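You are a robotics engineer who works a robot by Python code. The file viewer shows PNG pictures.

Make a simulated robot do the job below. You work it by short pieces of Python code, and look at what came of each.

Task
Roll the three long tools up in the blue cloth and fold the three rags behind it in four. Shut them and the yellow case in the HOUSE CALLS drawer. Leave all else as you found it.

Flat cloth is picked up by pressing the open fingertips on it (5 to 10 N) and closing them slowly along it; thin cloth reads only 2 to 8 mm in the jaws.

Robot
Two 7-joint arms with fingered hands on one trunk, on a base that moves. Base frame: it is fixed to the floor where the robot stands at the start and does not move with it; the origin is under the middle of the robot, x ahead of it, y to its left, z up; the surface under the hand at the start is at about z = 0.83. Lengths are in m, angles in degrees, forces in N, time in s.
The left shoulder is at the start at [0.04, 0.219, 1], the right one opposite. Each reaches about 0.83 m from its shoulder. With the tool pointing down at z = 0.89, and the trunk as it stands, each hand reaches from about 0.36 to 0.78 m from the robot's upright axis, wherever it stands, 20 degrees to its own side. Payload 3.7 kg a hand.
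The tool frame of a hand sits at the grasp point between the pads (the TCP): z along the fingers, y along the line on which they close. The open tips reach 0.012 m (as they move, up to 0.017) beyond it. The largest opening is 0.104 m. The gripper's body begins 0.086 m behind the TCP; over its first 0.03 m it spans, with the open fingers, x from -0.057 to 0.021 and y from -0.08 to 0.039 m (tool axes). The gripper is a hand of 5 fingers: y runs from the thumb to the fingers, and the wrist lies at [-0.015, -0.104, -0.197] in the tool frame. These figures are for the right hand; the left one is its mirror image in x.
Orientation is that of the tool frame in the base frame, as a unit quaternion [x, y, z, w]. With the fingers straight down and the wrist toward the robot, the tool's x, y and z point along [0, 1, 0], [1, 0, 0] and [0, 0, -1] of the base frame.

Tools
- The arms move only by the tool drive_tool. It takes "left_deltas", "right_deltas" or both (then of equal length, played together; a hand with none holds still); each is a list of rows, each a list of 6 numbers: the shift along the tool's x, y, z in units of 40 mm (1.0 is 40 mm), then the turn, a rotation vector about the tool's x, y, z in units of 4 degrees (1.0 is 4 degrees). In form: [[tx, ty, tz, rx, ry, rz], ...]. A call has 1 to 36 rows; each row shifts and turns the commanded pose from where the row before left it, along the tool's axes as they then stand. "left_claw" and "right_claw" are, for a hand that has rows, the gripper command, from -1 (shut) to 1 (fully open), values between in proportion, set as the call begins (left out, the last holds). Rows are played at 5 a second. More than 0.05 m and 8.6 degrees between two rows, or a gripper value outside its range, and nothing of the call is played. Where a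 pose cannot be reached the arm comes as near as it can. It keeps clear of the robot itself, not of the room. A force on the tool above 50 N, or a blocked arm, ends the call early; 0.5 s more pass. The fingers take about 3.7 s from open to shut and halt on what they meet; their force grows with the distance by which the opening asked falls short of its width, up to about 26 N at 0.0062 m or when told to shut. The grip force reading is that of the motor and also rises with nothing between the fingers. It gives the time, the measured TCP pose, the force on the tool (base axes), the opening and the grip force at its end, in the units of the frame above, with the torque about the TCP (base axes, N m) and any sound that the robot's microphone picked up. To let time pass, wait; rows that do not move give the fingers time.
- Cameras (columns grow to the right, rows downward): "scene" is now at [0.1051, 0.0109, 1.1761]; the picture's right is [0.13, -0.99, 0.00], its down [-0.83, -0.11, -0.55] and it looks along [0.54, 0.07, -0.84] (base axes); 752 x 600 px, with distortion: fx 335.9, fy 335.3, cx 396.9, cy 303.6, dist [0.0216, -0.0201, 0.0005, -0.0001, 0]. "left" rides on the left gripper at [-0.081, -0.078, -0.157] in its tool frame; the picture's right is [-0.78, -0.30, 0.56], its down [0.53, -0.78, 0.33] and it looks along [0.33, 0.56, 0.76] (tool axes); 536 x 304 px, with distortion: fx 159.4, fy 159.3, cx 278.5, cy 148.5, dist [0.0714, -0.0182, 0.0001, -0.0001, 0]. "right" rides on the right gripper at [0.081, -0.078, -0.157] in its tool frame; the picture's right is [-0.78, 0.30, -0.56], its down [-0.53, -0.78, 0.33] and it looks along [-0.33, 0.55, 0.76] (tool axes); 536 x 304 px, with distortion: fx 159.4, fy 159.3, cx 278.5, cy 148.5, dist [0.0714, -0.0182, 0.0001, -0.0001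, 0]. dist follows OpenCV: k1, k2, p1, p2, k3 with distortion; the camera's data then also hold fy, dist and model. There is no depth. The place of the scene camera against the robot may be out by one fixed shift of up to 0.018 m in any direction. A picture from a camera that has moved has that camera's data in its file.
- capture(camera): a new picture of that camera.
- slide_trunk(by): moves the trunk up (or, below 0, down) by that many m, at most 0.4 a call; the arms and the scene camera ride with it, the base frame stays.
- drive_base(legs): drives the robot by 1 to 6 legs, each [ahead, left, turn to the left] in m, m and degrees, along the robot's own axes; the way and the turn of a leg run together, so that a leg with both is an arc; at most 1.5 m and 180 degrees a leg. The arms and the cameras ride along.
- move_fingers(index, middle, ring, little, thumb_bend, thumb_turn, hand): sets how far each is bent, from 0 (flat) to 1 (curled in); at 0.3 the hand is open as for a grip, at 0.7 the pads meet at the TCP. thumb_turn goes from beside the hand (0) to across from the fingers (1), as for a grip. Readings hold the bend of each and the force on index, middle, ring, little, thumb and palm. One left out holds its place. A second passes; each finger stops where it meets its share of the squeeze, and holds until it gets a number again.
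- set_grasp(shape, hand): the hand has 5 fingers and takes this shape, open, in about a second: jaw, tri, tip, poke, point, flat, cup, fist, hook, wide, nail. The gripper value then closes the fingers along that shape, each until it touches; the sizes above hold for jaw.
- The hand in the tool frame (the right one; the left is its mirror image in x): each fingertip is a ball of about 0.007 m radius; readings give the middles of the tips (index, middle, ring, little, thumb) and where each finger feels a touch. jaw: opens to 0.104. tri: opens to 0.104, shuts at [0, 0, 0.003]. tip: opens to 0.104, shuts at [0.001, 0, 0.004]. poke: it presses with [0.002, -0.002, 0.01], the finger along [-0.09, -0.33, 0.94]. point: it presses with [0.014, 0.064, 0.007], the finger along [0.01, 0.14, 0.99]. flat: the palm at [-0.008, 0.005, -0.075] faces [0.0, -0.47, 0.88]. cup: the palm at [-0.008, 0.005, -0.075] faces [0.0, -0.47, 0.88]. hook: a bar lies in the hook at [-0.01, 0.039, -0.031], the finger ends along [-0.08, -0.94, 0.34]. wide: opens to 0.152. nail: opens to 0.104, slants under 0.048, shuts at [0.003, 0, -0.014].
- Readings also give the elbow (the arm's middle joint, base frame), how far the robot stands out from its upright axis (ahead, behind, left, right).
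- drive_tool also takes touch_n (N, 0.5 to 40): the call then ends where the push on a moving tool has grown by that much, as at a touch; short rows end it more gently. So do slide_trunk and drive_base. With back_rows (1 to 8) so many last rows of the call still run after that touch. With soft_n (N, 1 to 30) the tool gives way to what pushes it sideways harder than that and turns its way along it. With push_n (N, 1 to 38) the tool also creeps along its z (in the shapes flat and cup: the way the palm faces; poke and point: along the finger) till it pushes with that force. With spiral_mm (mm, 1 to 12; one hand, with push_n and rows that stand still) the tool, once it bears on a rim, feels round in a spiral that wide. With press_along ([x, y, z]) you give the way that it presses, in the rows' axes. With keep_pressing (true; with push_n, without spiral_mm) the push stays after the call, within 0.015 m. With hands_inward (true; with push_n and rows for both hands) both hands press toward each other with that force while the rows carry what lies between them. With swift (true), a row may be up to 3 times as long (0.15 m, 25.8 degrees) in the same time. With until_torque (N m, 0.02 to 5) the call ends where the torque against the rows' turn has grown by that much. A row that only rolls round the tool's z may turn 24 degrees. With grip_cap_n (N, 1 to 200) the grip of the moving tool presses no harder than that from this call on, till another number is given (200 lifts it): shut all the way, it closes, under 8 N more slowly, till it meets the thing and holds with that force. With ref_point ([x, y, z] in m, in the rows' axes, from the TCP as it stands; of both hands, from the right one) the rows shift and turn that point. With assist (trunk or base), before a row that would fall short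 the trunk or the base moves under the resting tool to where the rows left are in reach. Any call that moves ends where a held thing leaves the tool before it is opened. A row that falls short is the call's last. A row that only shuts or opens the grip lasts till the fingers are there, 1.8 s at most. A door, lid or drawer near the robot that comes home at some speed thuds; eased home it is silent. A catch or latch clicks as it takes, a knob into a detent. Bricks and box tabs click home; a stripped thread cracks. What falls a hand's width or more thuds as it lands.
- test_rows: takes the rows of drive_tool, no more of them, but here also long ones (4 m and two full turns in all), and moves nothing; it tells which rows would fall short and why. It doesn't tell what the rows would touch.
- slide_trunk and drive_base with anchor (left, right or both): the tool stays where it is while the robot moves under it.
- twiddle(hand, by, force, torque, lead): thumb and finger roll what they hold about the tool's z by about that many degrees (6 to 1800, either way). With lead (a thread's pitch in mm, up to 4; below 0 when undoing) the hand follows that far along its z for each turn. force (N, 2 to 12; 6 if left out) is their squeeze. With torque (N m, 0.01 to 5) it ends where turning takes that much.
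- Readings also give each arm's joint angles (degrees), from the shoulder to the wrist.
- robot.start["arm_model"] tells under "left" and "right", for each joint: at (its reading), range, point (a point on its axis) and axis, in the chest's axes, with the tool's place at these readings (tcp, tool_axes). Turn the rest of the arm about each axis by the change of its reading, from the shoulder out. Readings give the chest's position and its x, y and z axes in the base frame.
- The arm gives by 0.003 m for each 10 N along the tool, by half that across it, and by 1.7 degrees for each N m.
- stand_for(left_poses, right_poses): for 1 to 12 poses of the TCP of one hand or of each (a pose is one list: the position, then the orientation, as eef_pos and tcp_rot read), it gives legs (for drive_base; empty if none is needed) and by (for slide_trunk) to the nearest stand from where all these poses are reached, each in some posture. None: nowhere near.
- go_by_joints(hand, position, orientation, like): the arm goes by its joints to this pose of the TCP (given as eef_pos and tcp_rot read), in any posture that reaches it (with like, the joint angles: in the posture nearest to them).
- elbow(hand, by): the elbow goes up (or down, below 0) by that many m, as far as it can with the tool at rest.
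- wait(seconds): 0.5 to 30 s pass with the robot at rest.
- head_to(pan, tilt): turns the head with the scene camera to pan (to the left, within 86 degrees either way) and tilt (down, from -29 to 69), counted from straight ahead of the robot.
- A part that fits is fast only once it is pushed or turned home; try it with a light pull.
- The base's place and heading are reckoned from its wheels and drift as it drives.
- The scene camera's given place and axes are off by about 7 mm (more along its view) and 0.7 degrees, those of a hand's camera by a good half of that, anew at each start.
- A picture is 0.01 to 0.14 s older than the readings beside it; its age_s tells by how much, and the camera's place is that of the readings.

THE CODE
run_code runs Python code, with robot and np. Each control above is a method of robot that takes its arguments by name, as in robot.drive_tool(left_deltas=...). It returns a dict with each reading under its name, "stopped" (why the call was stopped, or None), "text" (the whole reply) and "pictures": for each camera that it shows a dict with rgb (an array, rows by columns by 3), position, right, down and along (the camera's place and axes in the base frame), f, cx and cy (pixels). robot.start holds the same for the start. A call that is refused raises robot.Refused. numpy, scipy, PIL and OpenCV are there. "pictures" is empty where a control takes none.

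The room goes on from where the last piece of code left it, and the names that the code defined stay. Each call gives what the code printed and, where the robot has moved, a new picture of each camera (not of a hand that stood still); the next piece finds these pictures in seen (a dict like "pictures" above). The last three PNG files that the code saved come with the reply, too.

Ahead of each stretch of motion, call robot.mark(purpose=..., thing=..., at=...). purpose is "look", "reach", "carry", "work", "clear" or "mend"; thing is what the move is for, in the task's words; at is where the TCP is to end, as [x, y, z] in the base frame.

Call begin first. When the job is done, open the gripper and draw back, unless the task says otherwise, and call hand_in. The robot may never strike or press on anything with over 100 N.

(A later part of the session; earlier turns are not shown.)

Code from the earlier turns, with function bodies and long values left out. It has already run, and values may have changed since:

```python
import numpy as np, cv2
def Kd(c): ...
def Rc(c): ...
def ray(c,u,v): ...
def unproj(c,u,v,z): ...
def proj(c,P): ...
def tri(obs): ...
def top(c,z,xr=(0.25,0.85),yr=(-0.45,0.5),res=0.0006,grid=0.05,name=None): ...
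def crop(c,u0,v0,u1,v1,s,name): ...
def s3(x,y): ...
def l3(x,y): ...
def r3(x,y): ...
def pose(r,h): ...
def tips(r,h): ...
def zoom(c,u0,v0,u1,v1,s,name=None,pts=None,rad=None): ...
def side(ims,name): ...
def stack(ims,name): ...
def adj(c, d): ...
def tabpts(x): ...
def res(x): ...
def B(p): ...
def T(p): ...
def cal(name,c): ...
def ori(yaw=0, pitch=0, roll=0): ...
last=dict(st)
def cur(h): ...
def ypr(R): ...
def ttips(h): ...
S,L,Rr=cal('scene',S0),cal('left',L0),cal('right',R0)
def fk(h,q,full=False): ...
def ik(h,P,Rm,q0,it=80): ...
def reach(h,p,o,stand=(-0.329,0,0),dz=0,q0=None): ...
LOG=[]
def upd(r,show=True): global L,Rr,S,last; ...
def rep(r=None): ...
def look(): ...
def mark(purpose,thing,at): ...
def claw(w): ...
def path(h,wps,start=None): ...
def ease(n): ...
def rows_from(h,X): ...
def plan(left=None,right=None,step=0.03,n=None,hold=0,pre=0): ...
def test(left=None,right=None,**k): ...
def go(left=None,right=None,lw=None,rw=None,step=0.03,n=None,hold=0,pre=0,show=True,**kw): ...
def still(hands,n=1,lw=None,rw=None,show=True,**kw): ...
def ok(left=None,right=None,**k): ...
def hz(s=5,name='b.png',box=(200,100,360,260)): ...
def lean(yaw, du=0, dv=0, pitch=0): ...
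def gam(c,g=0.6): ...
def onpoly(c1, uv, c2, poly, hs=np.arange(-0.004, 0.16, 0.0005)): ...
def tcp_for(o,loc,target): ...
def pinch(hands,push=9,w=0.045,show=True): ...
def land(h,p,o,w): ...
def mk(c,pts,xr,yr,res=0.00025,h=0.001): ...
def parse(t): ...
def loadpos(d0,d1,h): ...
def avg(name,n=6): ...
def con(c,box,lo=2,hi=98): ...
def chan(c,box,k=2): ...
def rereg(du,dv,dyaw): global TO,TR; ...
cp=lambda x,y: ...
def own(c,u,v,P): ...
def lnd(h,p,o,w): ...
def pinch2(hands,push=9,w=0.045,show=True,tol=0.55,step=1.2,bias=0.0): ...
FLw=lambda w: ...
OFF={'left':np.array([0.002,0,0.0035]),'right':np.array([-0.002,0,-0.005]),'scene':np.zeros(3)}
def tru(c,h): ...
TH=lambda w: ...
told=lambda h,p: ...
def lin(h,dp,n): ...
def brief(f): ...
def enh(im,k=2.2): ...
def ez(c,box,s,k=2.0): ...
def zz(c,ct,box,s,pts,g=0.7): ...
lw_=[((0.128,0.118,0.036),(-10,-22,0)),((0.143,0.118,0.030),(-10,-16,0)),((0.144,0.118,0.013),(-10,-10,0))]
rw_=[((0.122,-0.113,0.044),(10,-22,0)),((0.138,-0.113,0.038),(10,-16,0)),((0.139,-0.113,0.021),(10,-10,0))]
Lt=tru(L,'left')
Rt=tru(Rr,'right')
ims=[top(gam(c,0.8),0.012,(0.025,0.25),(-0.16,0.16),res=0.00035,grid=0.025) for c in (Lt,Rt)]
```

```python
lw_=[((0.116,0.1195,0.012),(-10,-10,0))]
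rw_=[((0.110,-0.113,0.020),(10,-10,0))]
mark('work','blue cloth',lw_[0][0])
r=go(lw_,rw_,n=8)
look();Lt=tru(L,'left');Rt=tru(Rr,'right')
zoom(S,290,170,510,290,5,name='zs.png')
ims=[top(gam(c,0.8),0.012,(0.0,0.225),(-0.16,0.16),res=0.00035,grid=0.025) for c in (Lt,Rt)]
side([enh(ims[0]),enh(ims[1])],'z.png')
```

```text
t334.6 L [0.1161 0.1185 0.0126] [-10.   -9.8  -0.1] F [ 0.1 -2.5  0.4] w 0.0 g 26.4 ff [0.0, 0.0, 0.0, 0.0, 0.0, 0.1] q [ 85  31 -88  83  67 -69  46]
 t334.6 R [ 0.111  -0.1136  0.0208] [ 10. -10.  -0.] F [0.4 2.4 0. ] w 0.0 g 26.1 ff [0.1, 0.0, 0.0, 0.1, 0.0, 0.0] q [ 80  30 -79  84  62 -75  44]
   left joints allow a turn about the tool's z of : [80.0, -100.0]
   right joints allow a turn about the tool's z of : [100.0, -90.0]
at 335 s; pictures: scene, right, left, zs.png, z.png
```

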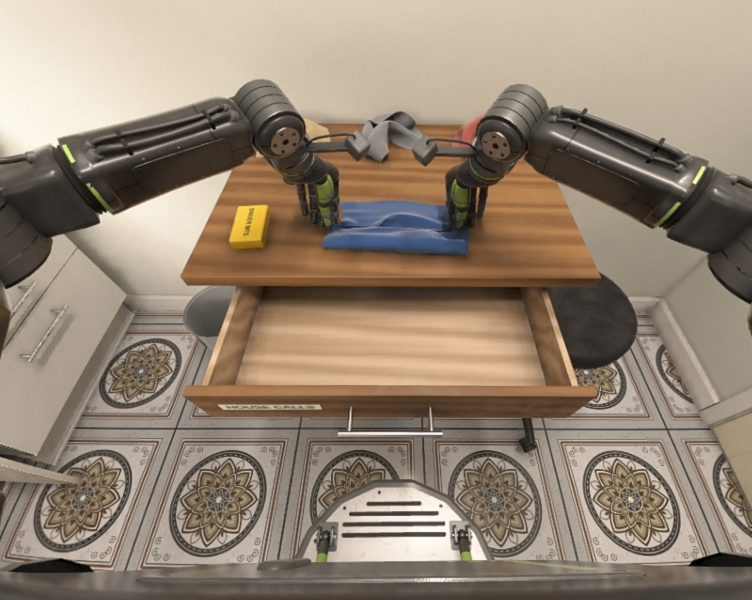

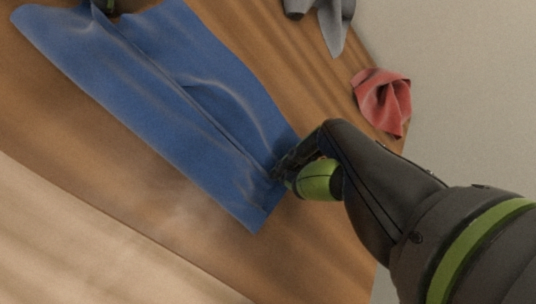

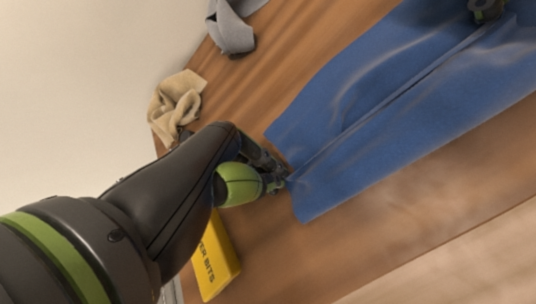

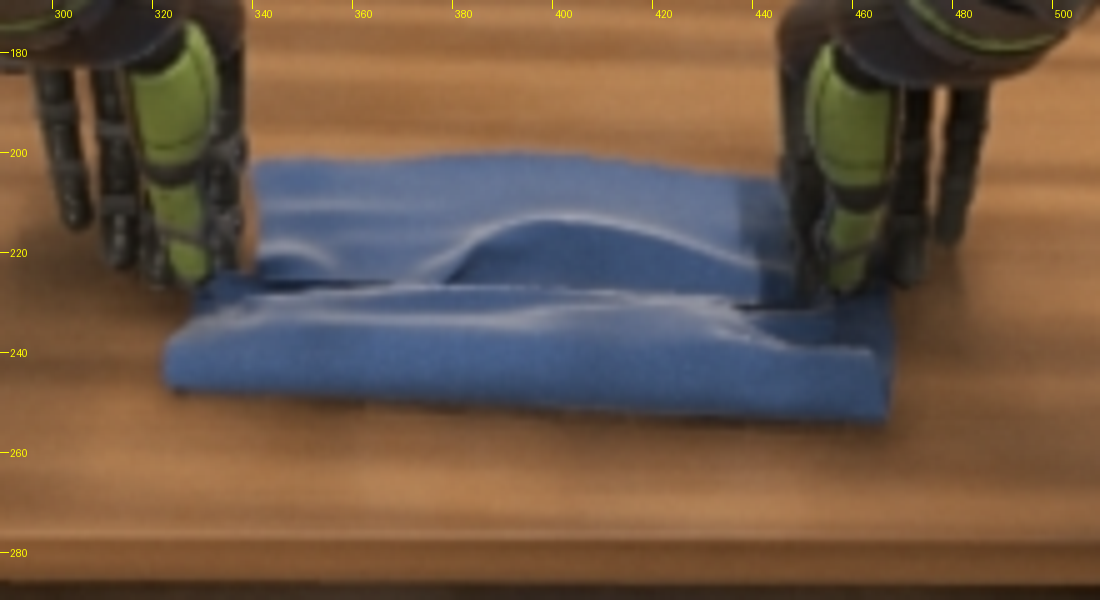

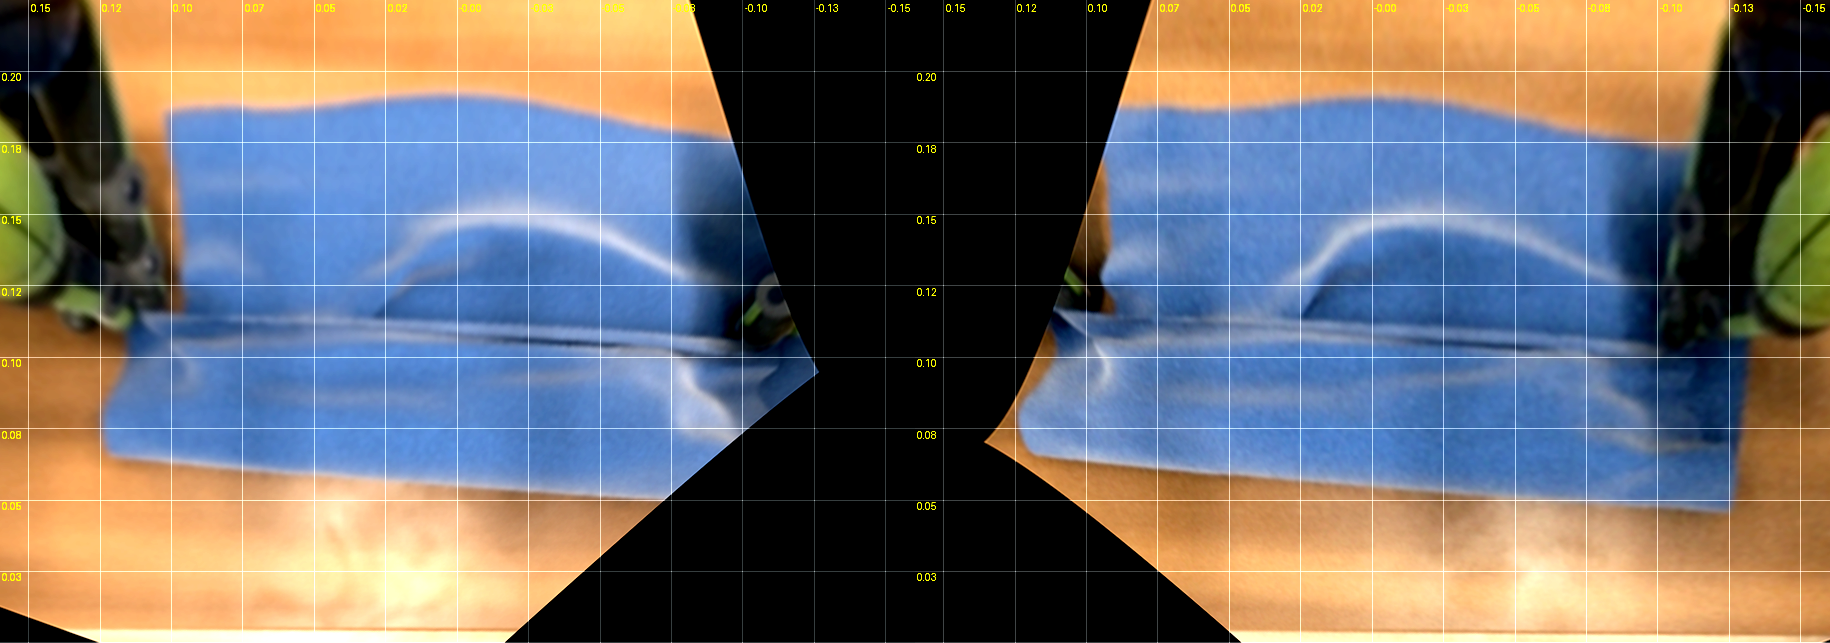

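```python
mark('clear','blue cloth',(0.125,0.16,0.05))
lw_=[((0.1165,0.1155,0.0135),(-10,-10,0))]
rw_=[((0.1115,-0.1105,0.0215),(10,-10,0))]
r=go(lw_,rw_,n=2,hold=3,lw=0.014,rw=0.014,show=False)
lw_=[((0.121,0.128,0.032),(-14,-8,0)),((0.140,0.165,0.060),(-24,-2,0))]
rw_=[((0.116,-0.118,0.042),(10,-8,0)),((0.134,-0.060,0.062),(8,-5,0)),((0.142,-0.006,0.056),(6,-4,0))]
print(ok(lw_,rw_))
mark('reach','blue cloth',rw_[-1][0])
r=go(lw_,rw_,step=0.018,lw=0.03,rw=0.028)
look();Lt=tru(L,'left');Rt=tru(Rr,'right')
zoom(S,290,170,510,290,5,name='zs.png')
ims=[top(gam(c,0.8),0.012,(0.0,0.225),(-0.16,0.16),res=0.00035,grid=0.025) for c in (Lt,Rt)]
side([enh(ims[0]),enh(ims[1])],'z.png')
```

```text
True
 t339.1 L [0.1397 0.1652 0.0597] [-23.9  -2.    0.3] F [0.1 0.1 0.5] w 0.0292 g 0.0 ff [0.0, 0.0, 0.0, 0.0, 0.0, 0.0] q [ 87  39 -84  83  74 -61  23]
 t339.1 R [ 0.1423 -0.0056  0.0566] [ 5.8 -3.8  0.3] F [ 0.1 -0.2  0.2] w 0.0286 g 0.0 ff [0.0, 0.1, 0.1, 0.0, 0.0, 0.1] q [ 84  13 -80  72  55 -76  54]
   left joints allow a turn about the tool's z of : [70.0, -120.0]
   right joints allow a turn about the tool's z of : [70.0, -80.0]
at 339 s; pictures: scene, right, left, zs.png, z.png
```

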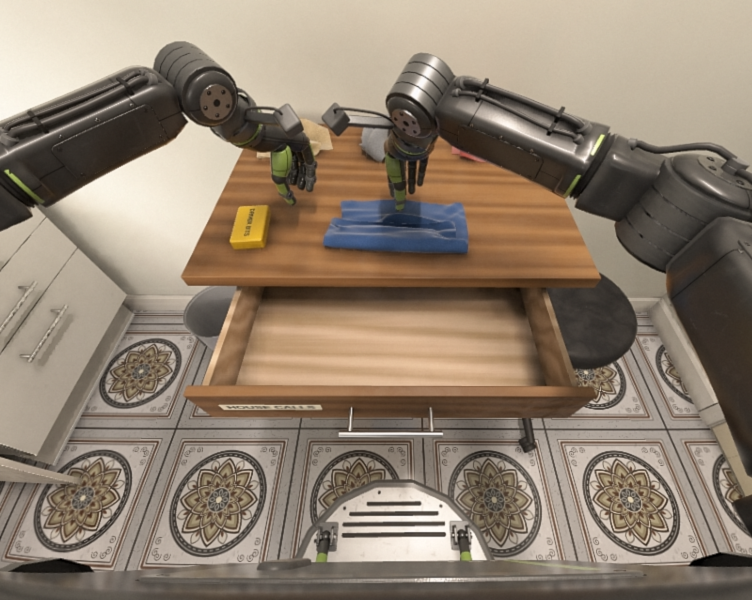

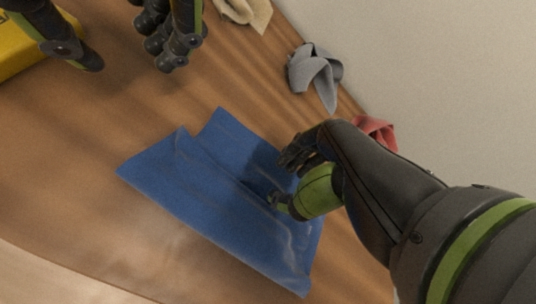

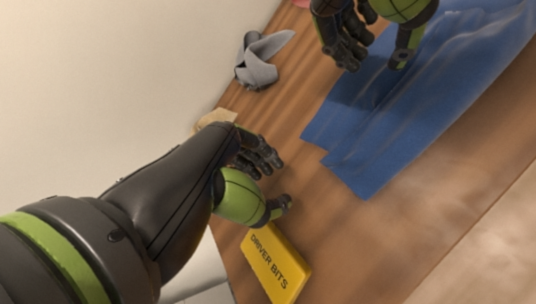

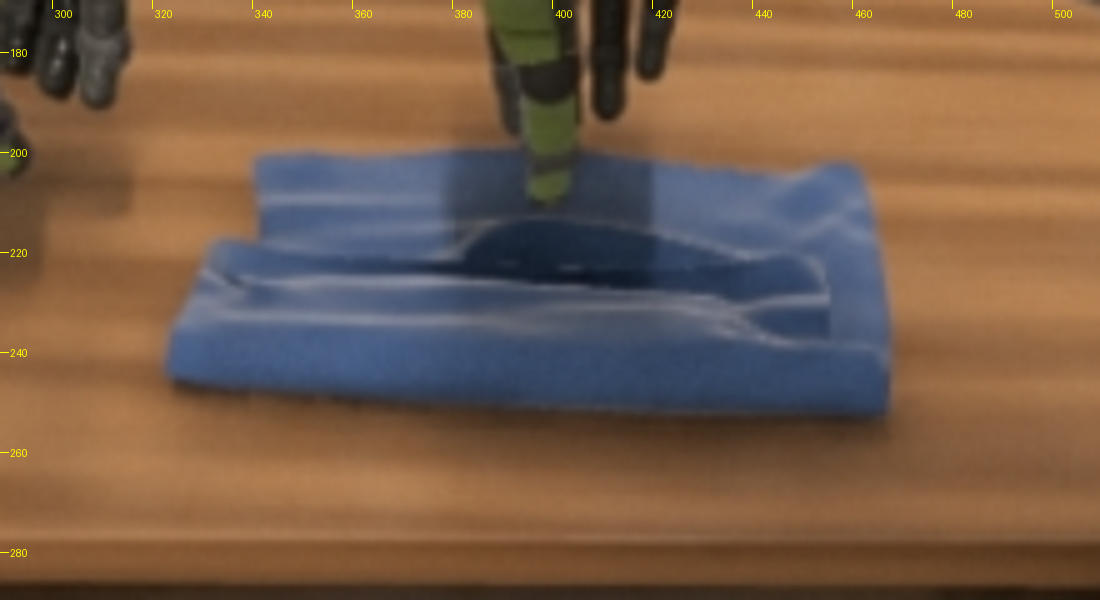

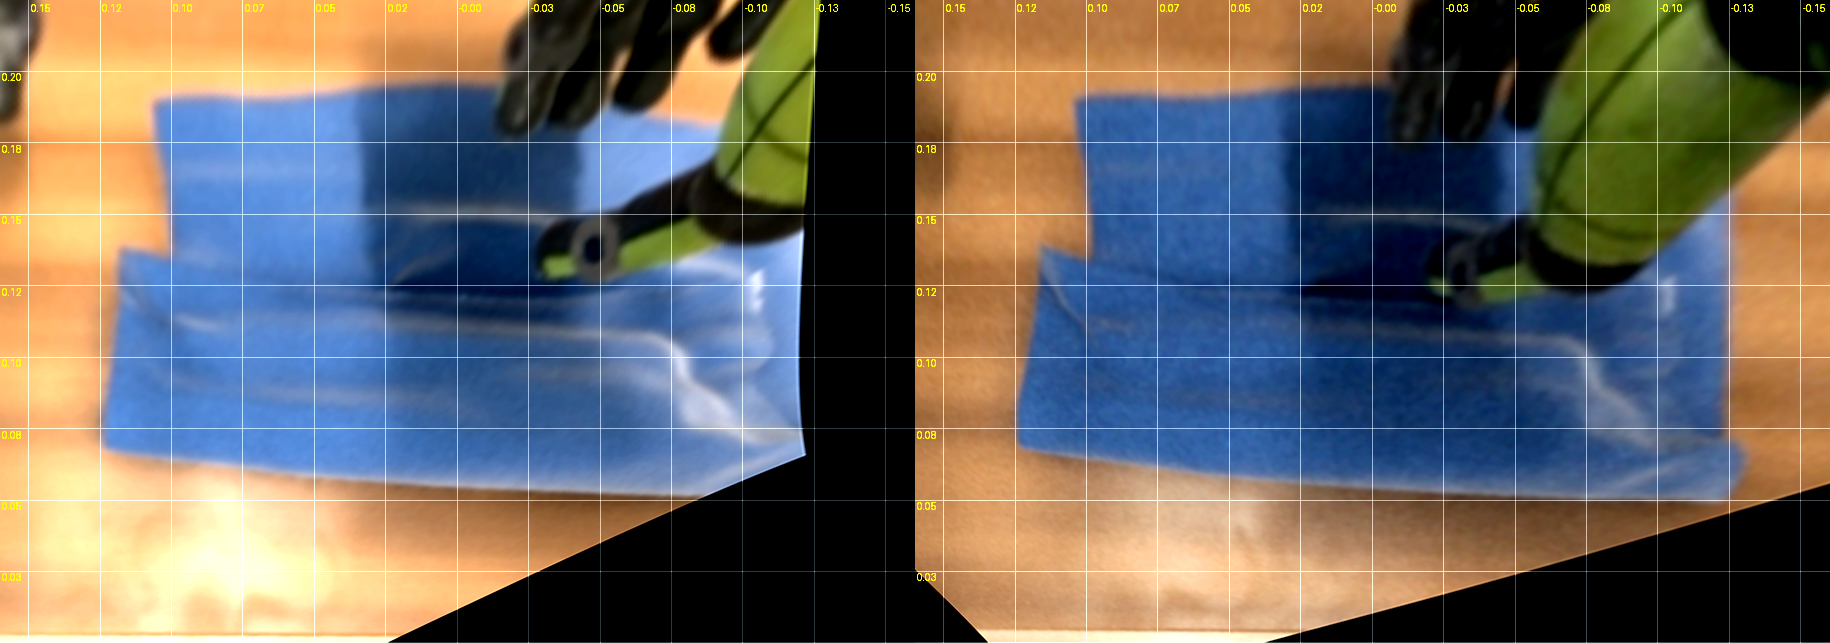

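```python
orr=(2,-3.5,0);w=0.028
pr=told('right',tcp_for(orr,TH(w),(0.126,0.014,0.0145)))
print(pr,lnd('right',pr+OFF['right'],orr,w))
print(ok(None,[(pr,orr)]))
mark('work','blue cloth',pr)
r=go(None,[(pr,orr)],n=5,show=False)
pa=[float(x) for x in cur('right')[1].inv().apply([0,0,-1])]
d0=dict(last)
r=still(['right'],3,push_n=2.5,press_along=pa)
print(loadpos(d0,last,'right'),ttips('right')+OFF['right'])
look()
side([enh(zoom(gam(L,0.8),290,20,450,160,5),1.5),enh(zoom(gam(Rr,0.8),200,100,360,240,5),1.5)],'z.png')
```

```text
[0.1496 0.0148 0.0212] [[ 0.1681  0.0217  0.0109]
 [ 0.1687  0.0041  0.0109]
 [ 0.1701 -0.0125  0.0149]
 [ 0.126   0.014   0.0145]]
True
 t341.6 L [0.1398 0.1653 0.06  ] [-23.9  -2.    0.3] F [ 0.2 -0.1  0.5] w 0.0292 g 0.1 ff [0.1, 0.0, 0.1, 0.0, 0.0, 0.0] q [ 87  39 -84  83  74 -61  23]
 t341.6 R [0.1501 0.0146 0.0182] [ 1.9 -3.5  0. ] F [0.1 0.  0.6] w 0.0286 g 0.1 ff [0.3, 0.0, 0.0, 0.0, 0.0, 0.1] q [ 82   8 -83  66  52 -74  60]
   left_mean force : [0.16, -0.24, 0.51]
   right_mean force : [0.1, -0.03, 0.09]
   right_touch : [[0.0088, 0.0205, 0.0125], None, None, None, None]
   right joints allow a turn about the tool's z of : [60.0, -80.0]
(array([-0.052,  0.005]), array([ 0.1,  0.1, -0.4])) [[ 0.1677  0.0213  0.0084]
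 [ 0.1693  0.0044  0.0081]
 [ 0.1704 -0.0129  0.0126]
 [ 0.1738 -0.0271  0.0238]
 [ 0.1258  0.014   0.0118]]
at 342 s; pictures: scene, right, z.png
```

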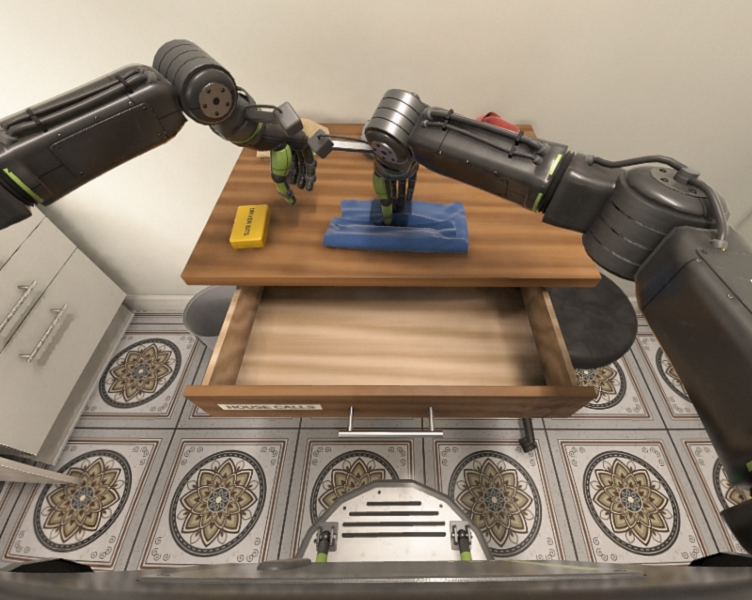

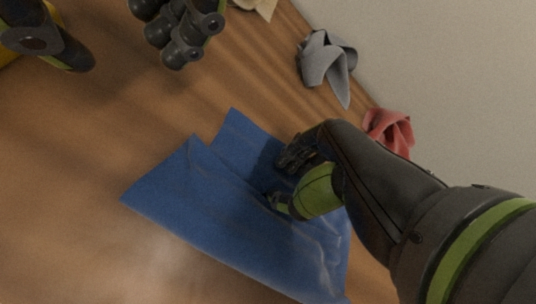

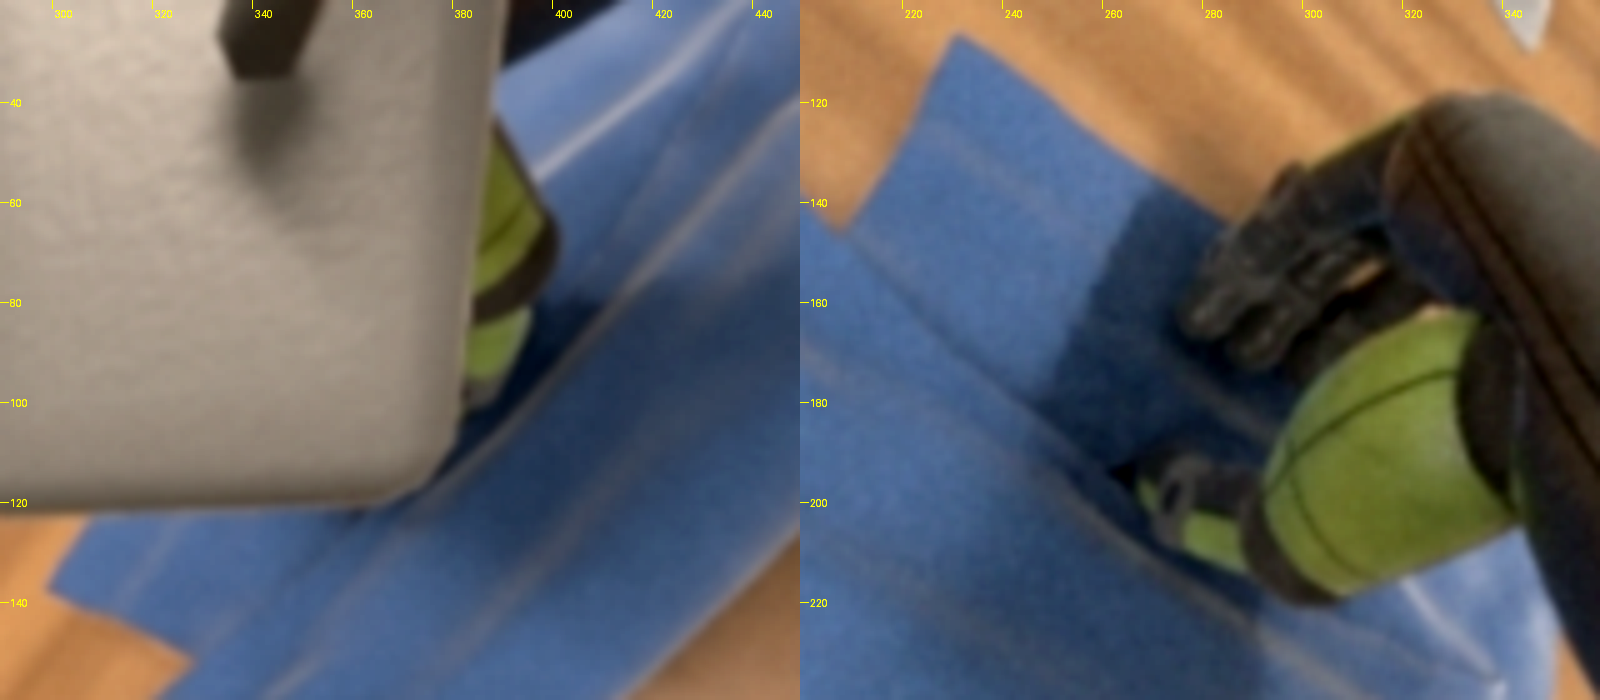

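```python
r=robot.drive_tool(right_deltas=[[0,0,0,-0.25,0,0] if False else [0]*6]*3,push_n=3,press_along=pa);LOG.append(r);upd(r,False)
print(loadpos(d0,last,'right'),ttips('right')+OFF['right'])
rows=lin('right',np.array([0.016,0.0005,0.0]),6)
r=robot.drive_tool(right_deltas=list(rows)+[[0]*6]*2,right_claw=claw(0.060),push_n=3,press_along=pa);LOG.append(r);upd(r)
print(loadpos(d0,last,'right'),ttips('right')+OFF['right'])
look();Rt=tru(Rr,'right')
zoom(S,290,170,510,290,5,name='zs.png')
ims=[top(gam(c,0.8),0.012,(0.025,0.25),(-0.16,0.16),res=0.00035,grid=0.025) for c in (S,Rt)]
side([enh(ims[0]),enh(ims[1])],'z.png')
```

```text
(array([0.0103, 0.0279]), array([-0.8, -0.3, -2.9])) [[ 0.1676  0.021   0.0081]
 [ 0.1693  0.0042  0.0078]
 [ 0.1703 -0.0132  0.0123]
 [ 0.1737 -0.0274  0.0234]
 [ 0.1258  0.0138  0.0113]]
 t344.1 L [0.1398 0.1654 0.06  ] [-23.9  -2.    0.3] F [0.3 0.1 0.2] w 0.0292 g 0.0 ff [0.0, 0.0, 0.0, 0.0, 0.0, 0.0] q [ 87  39 -84  83  74 -61  22]
 t344.1 R [0.1656 0.0159 0.0187] [ 1.9 -3.3  0.1] F [-0.8 -0.1  2.6] w 0.0616 g 0.0 ff [1.2, 0.1, 0.0, 0.0, 0.0, 0.1] q [ 82   6 -82  61  52 -72  56]
   left_mean force : [0.33, -0.01, 0.28]
   right_mean force : [-0.76, -0.04, 3.13]
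   right_touch : [[0.0103, 0.0411, 0.012], None, None, None, None]
   right joints allow a turn about the tool's z of : [50.0, -70.0]
(array([0.0063, 0.0508]), array([-0. , -0.9, -2.4])) [[ 0.2009  0.0227  0.0081]
 [ 0.2003  0.0062  0.0075]
 [ 0.2016 -0.0106  0.0108]
 [ 0.205  -0.0254  0.024 ]
 [ 0.1255  0.0145  0.0128]]
at 344 s; pictures: scene, right, zs.png, z.png
```

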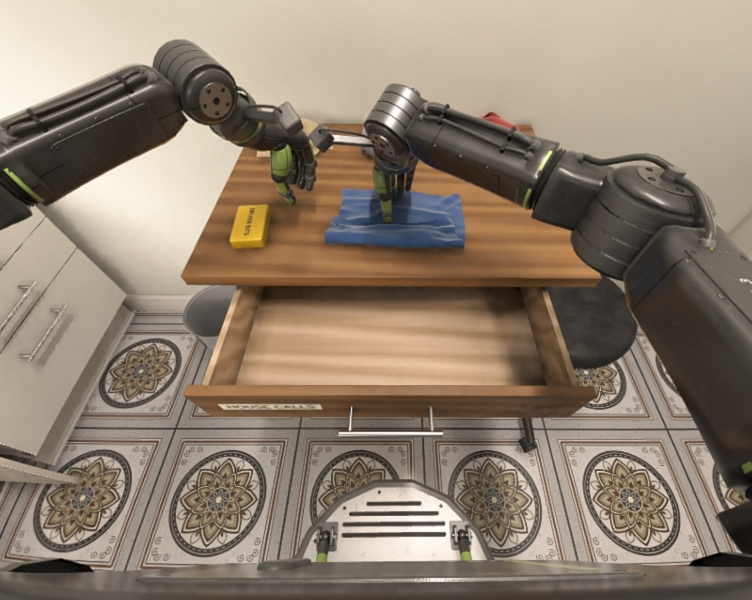

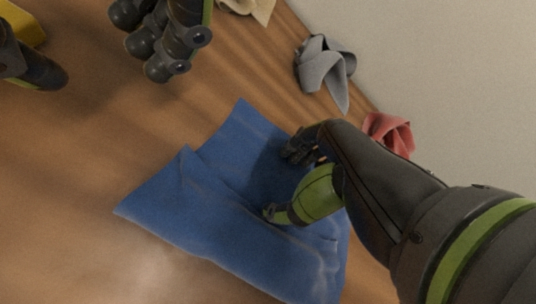

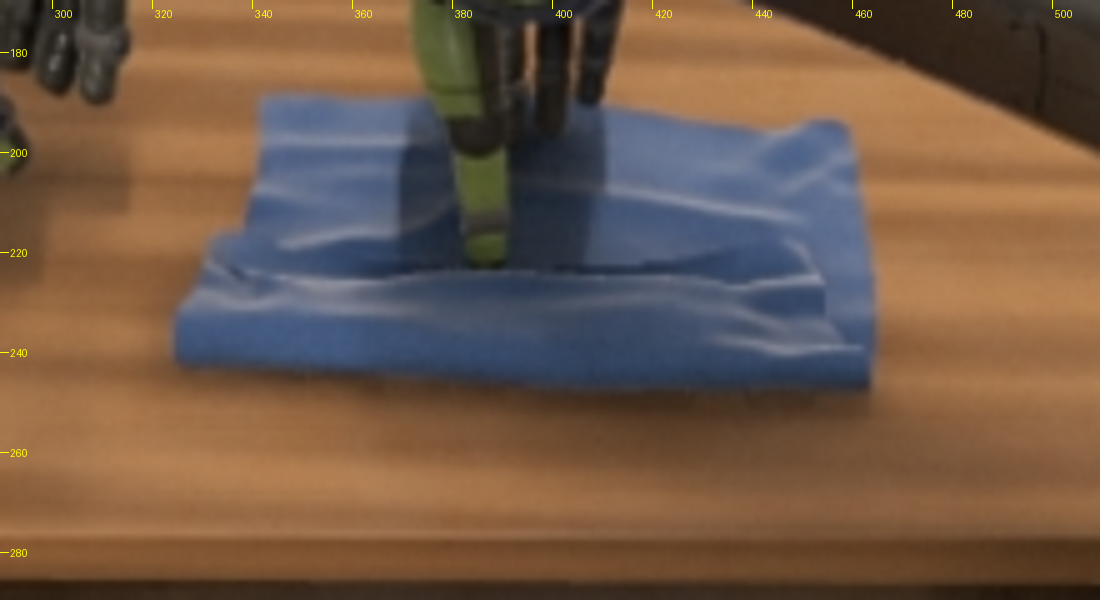

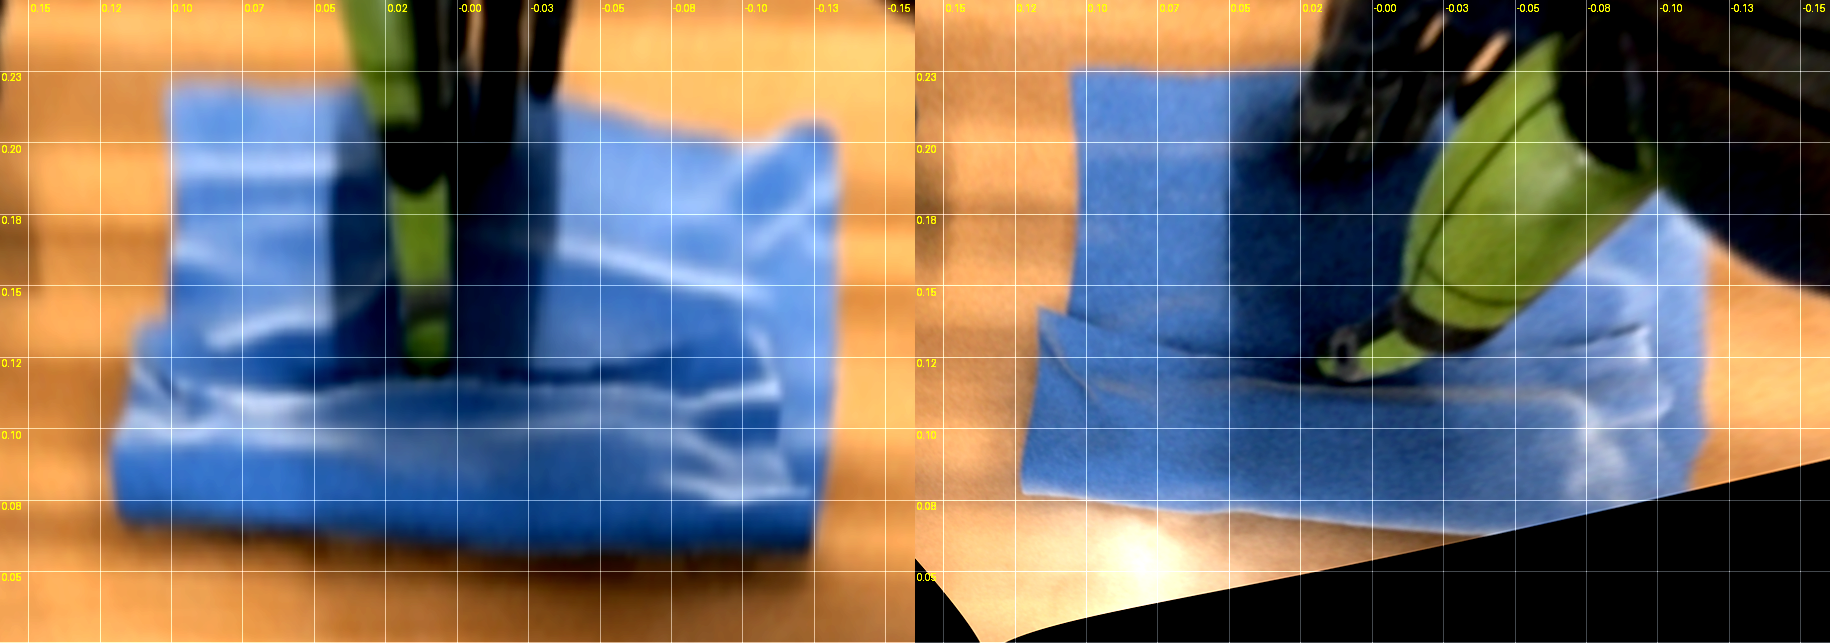

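```python
rows=lin('right',np.array([0.0055,0.0,0.0]),3)
r=robot.drive_tool(right_deltas=list(rows)+[[0]*6]*2,right_claw=claw(0.0735),push_n=3,press_along=pa);LOG.append(r);upd(r)
print(ttips('right')+OFF['right'])
look();Rt=tru(Rr,'right')
zoom(S,290,170,510,290,5,name='zs.png')
ims=[top(gam(c,0.8),0.012,(0.025,0.25),(-0.16,0.16),res=0.00035,grid=0.025) for c in (S,Rt)]
side([enh(ims[0]),enh(ims[1])],'z.png')
```

```text
t345.6 L [0.1397 0.1653 0.06  ] [-23.9  -2.    0.3] F [ 0.2 -0.1  0.3] w 0.0292 g 0.1 ff [0.0, 0.0, 0.1, 0.1, 0.0, 0.0] q [ 87  39 -84  83  74 -61  23]
 t345.6 R [0.1711 0.0155 0.0195] [ 1.9 -3.3 -0.1] F [0.1 0.  2.5] w 0.074 g 10.6 ff [0.0, 0.2, 0.0, 0.0, 0.1, 0.0] q [ 82   5 -82  58  53 -71  55]
   left_mean force : [0.34, 0.03, 0.28]
   right_mean force : [-0.58, 0.0, 3.88]
   right joints allow a turn about the tool's z of : [50.0, -70.0]
[[ 0.2118  0.0234  0.0078]
 [ 0.2134  0.0059  0.0078]
 [ 0.2115 -0.011   0.0106]
 [ 0.2131 -0.0263  0.0246]
 [ 0.1263  0.0138  0.0143]]
at 346 s; pictures: scene, right, zs.png, z.png
```

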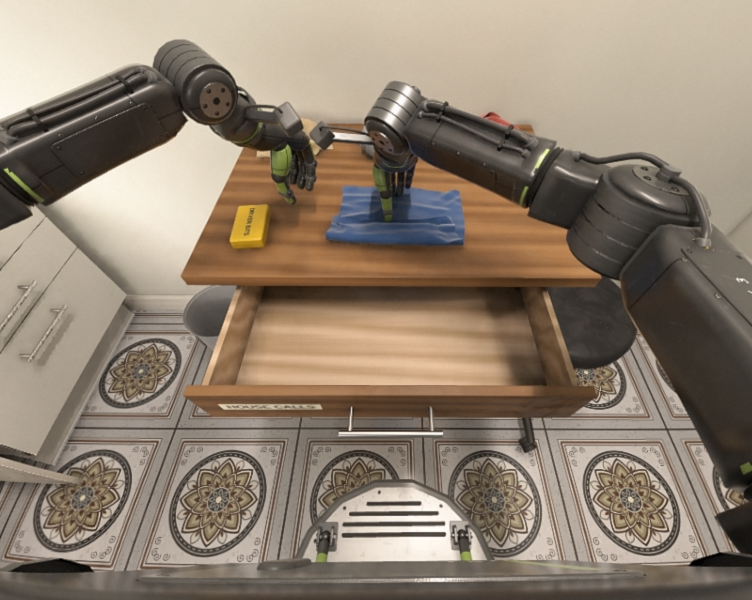

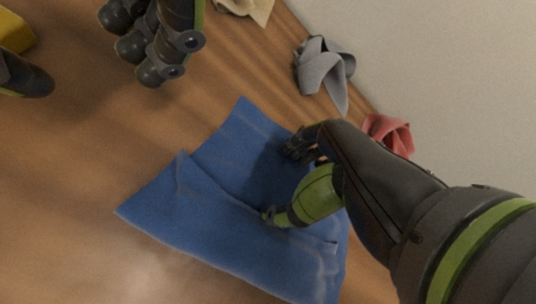

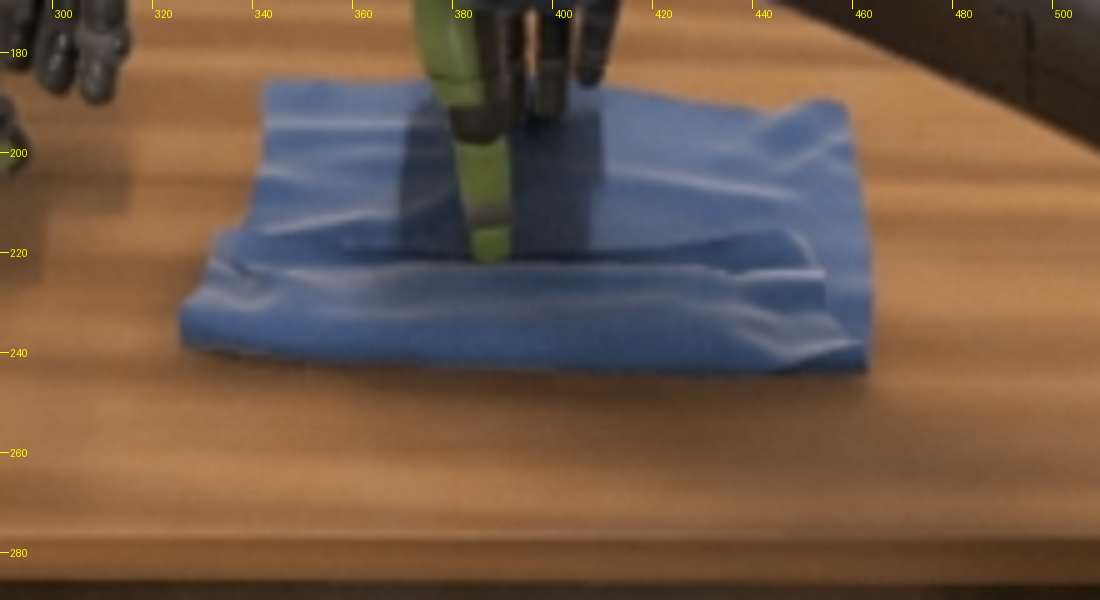

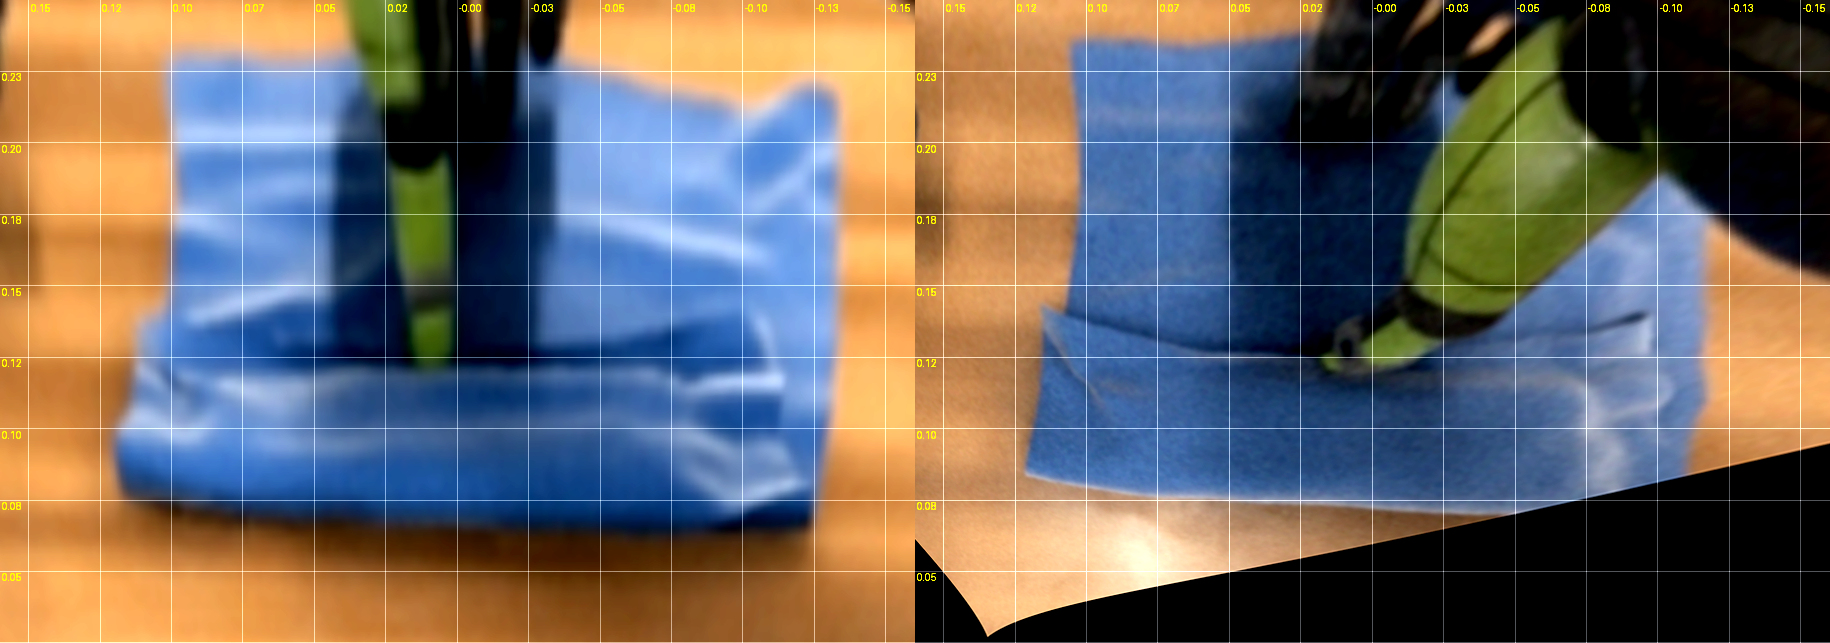

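```python
p0=cur('right')[0]
lw_=[((0.150,0.160,0.060),(-28,-1,0)),((0.185,0.120,0.052),(-38,0,0)),((0.205,0.082,0.040),(-42,0,0))]
rw_=[(p0+np.array([0.004,-0.002,0.026]),(4,-3,0)),((0.185,-0.060,0.058),(26,-1,0)),((0.190,-0.104,0.050),(42,0,0))]
print(ok(lw_,rw_))
mark('reach','blue cloth',rw_[-1][0])
r=go(None,rw_[:1],n=3,show=False)
r=go(lw_,rw_[1:],step=0.018,lw=0.042,rw=0.042)
La=avg('left',6);Ra=avg('right',6);Sa=avg('scene',6)
Lt=tru(La,'left');Rt=tru(Ra,'right')
zoom(Sa,290,160,510,280,5,name='zs.png')
ims=[top(gam(c,0.8),0.003,(0.05,0.275),(-0.16,0.16),res=0.00035,grid=0.025) for c in (Lt,Rt)]
side([enh(ims[0]),enh(ims[1])],'z.png')
```

```text
True
 t350.6 L [0.2049 0.0815 0.0398] [-41.9  -0.3  -0. ] F [0.3 0.2 0.4] w 0.0413 g 0.1 ff [0.0, 0.0, 0.0, 0.1, 0.0, 0.0] q [ 84  18 -78  51  86 -57 -12]
 t350.6 R [ 0.1901 -0.1055  0.0508] [41.9 -0.1  0.1] F [0.2 0.1 0.2] w 0.0421 g 0.0 ff [0.1, 0.0, 0.1, 0.1, 0.0, 0.0] q [ 80  23 -69  59  79 -62 -10]
   left joints allow a turn about the tool's z of : [20.0, -100.0]
   right joints allow a turn about the tool's z of : [110.0, -30.0]
at 351 s; pictures: scene, right, left, zs.png, z.png
```

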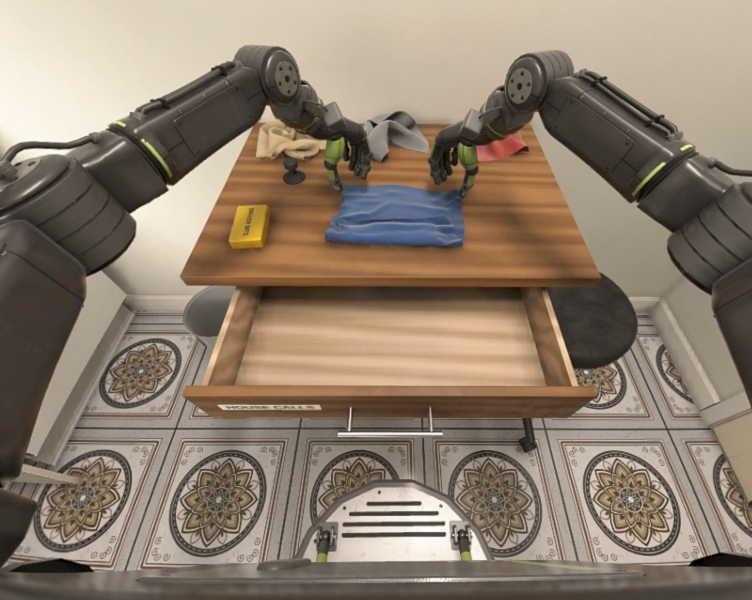

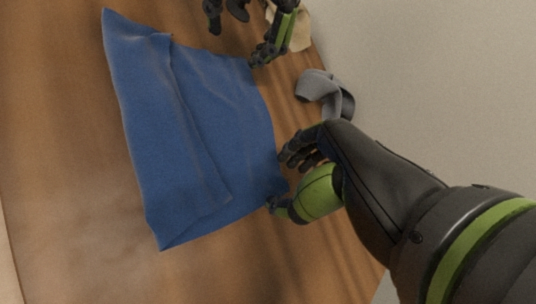

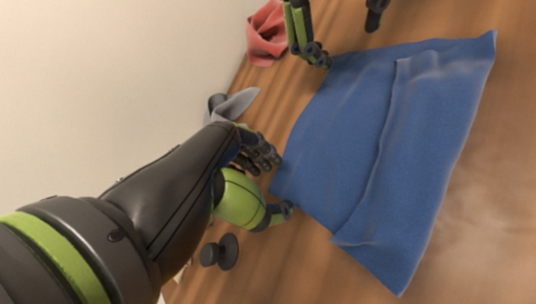

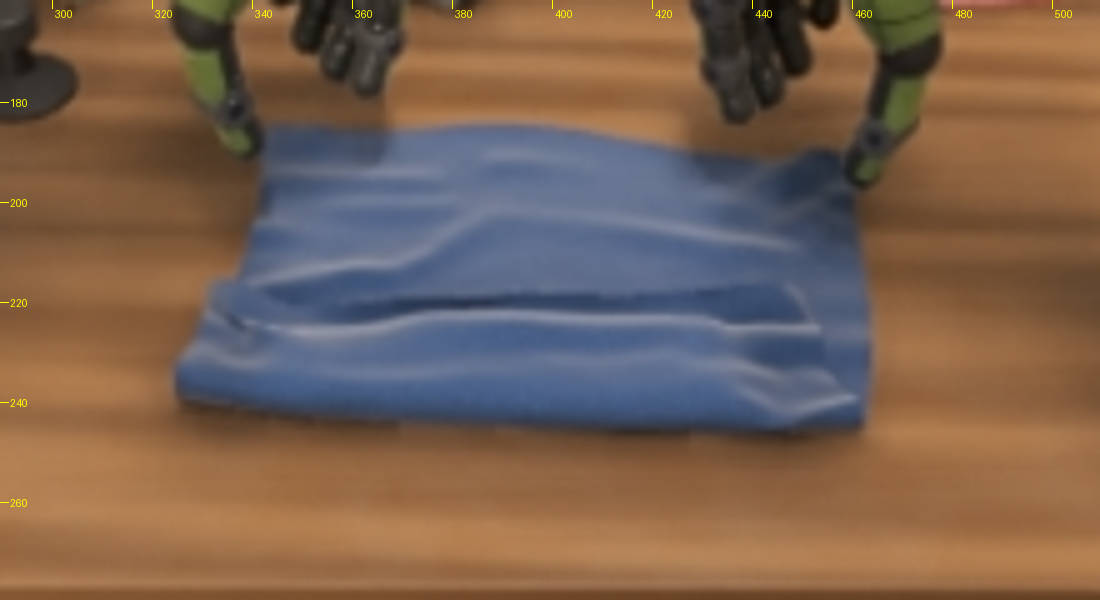

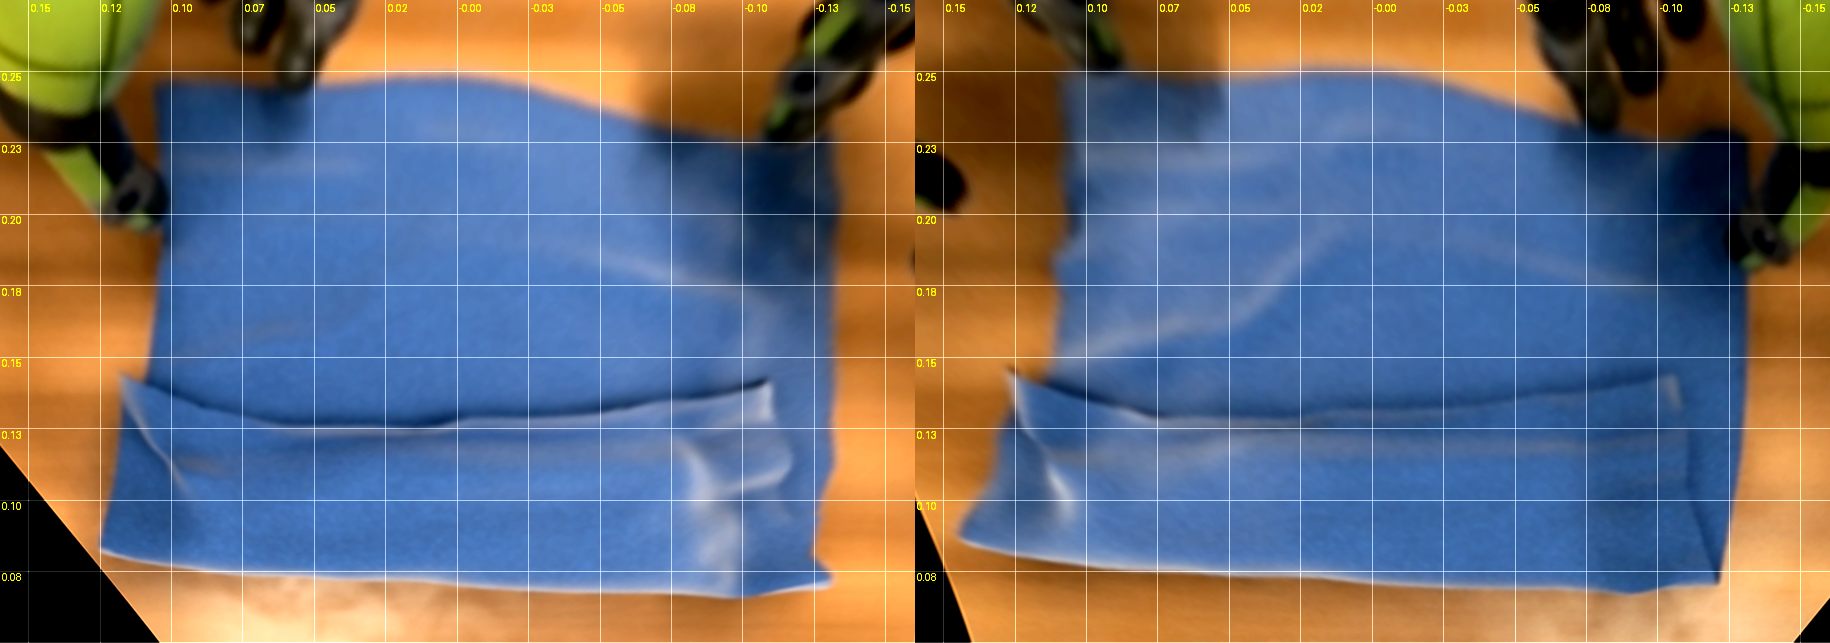

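```python
ol=(-42,0,0);orr=(42,0,0)
pl=np.array([0.210,0.076,0.0125]);pr=np.array([0.198,-0.101,0.0205])
print(lnd('left',pl+OFF['left'],ol,0.045),lnd('right',pr+OFF['right'],orr,0.045))
mark('reach','blue cloth',pl)
r=go([(pl,ol)],[(pr,orr)],n=4,lw=0.046,rw=0.046,show=False)
r=pinch2(['left','right'],9,0.046)
look()
side([enh(zoom(gam(L,0.8),220,100,380,240,5),1.5),enh(zoom(gam(Rr,0.8),180,100,340,240,5),1.5)],'z.png')
```

```text
[[0.2298 0.0517 0.012 ]
 [0.2416 0.0647 0.012 ]
 [0.253  0.0767 0.016 ]
 [0.1897 0.0961 0.013 ]] [[ 0.2138 -0.0767  0.0115]
 [ 0.2256 -0.0897  0.0115]
 [ 0.237  -0.1017  0.0155]
 [ 0.1737 -0.1211  0.0125]]
left load at 0.0021 -0.0198 of 0.03 [ 0.3 -0.4 -5.6] [-42.1   0.2   0.3] [0.2099 0.0749 0.0067]
right load at 0.0019 0.0037 of 0.031 [-1.  -0.5 -9.1] [41.7  0.4 -0.7] [ 0.1986 -0.1001  0.018 ]
left load at -0.0014 -0.0194 of 0.03 [-0.  -0.5 -8.1] [-41.8  -0.5   0.2] [0.21   0.0747 0.0069]
right load at -0.0017 0.0073 of 0.03 [-0.1 -0.1 -8.5] [41.8  0.5 -0.4] [ 0.1987 -0.0998  0.0185]
left load at 0.0061 0.0331 of 0.03 [ 0.3 -0.6 -8. ] [-42.2  -1.3   0.2] [0.2111 0.0747 0.0069]
right load at 0.0006 0.0006 of 0.03 [-0.4 -0.4 -8.7] [42.   0.4 -0.3] [ 0.1984 -0.1     0.0184]
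 t359.3 L [0.2105 0.074  0.0059] [-42.3  -1.4  -0.1] F [-0.9 -0.2  8.6] w 0.0035 g 26.5 ff [0.0, 0.0, 0.1, 0.0, 0.0, 0.0] q [ 81  13 -78  43  86 -56 -17]
 t359.3 R [ 0.1988 -0.0991  0.0183] [41.8  0.5 -0.5] F [1.1 0.3 9.7] w 0.0 g 25.9 ff [0.0, 0.1, 0.0, 0.0, 0.0, 0.0] q [ 78  21 -71  54  80 -58 -13]
   left_mean force : [-0.91, -0.13, 8.34]
   right_mean force : [1.34, 0.2, 8.74]
   left joints allow a turn about the tool's z of : [10.0, -90.0]
   right joints allow a turn about the tool's z of : [100.0, -30.0]
left gap index/middle - thumb [ 0.0119 -0.0061] thumb [-0.0044  0.007  -0.0015]
right gap index/middle - thumb [0.0115 0.0042] thumb [ 0.0039 -0.0021  0.0018]
at 359 s; pictures: scene, right, left, z.png
```

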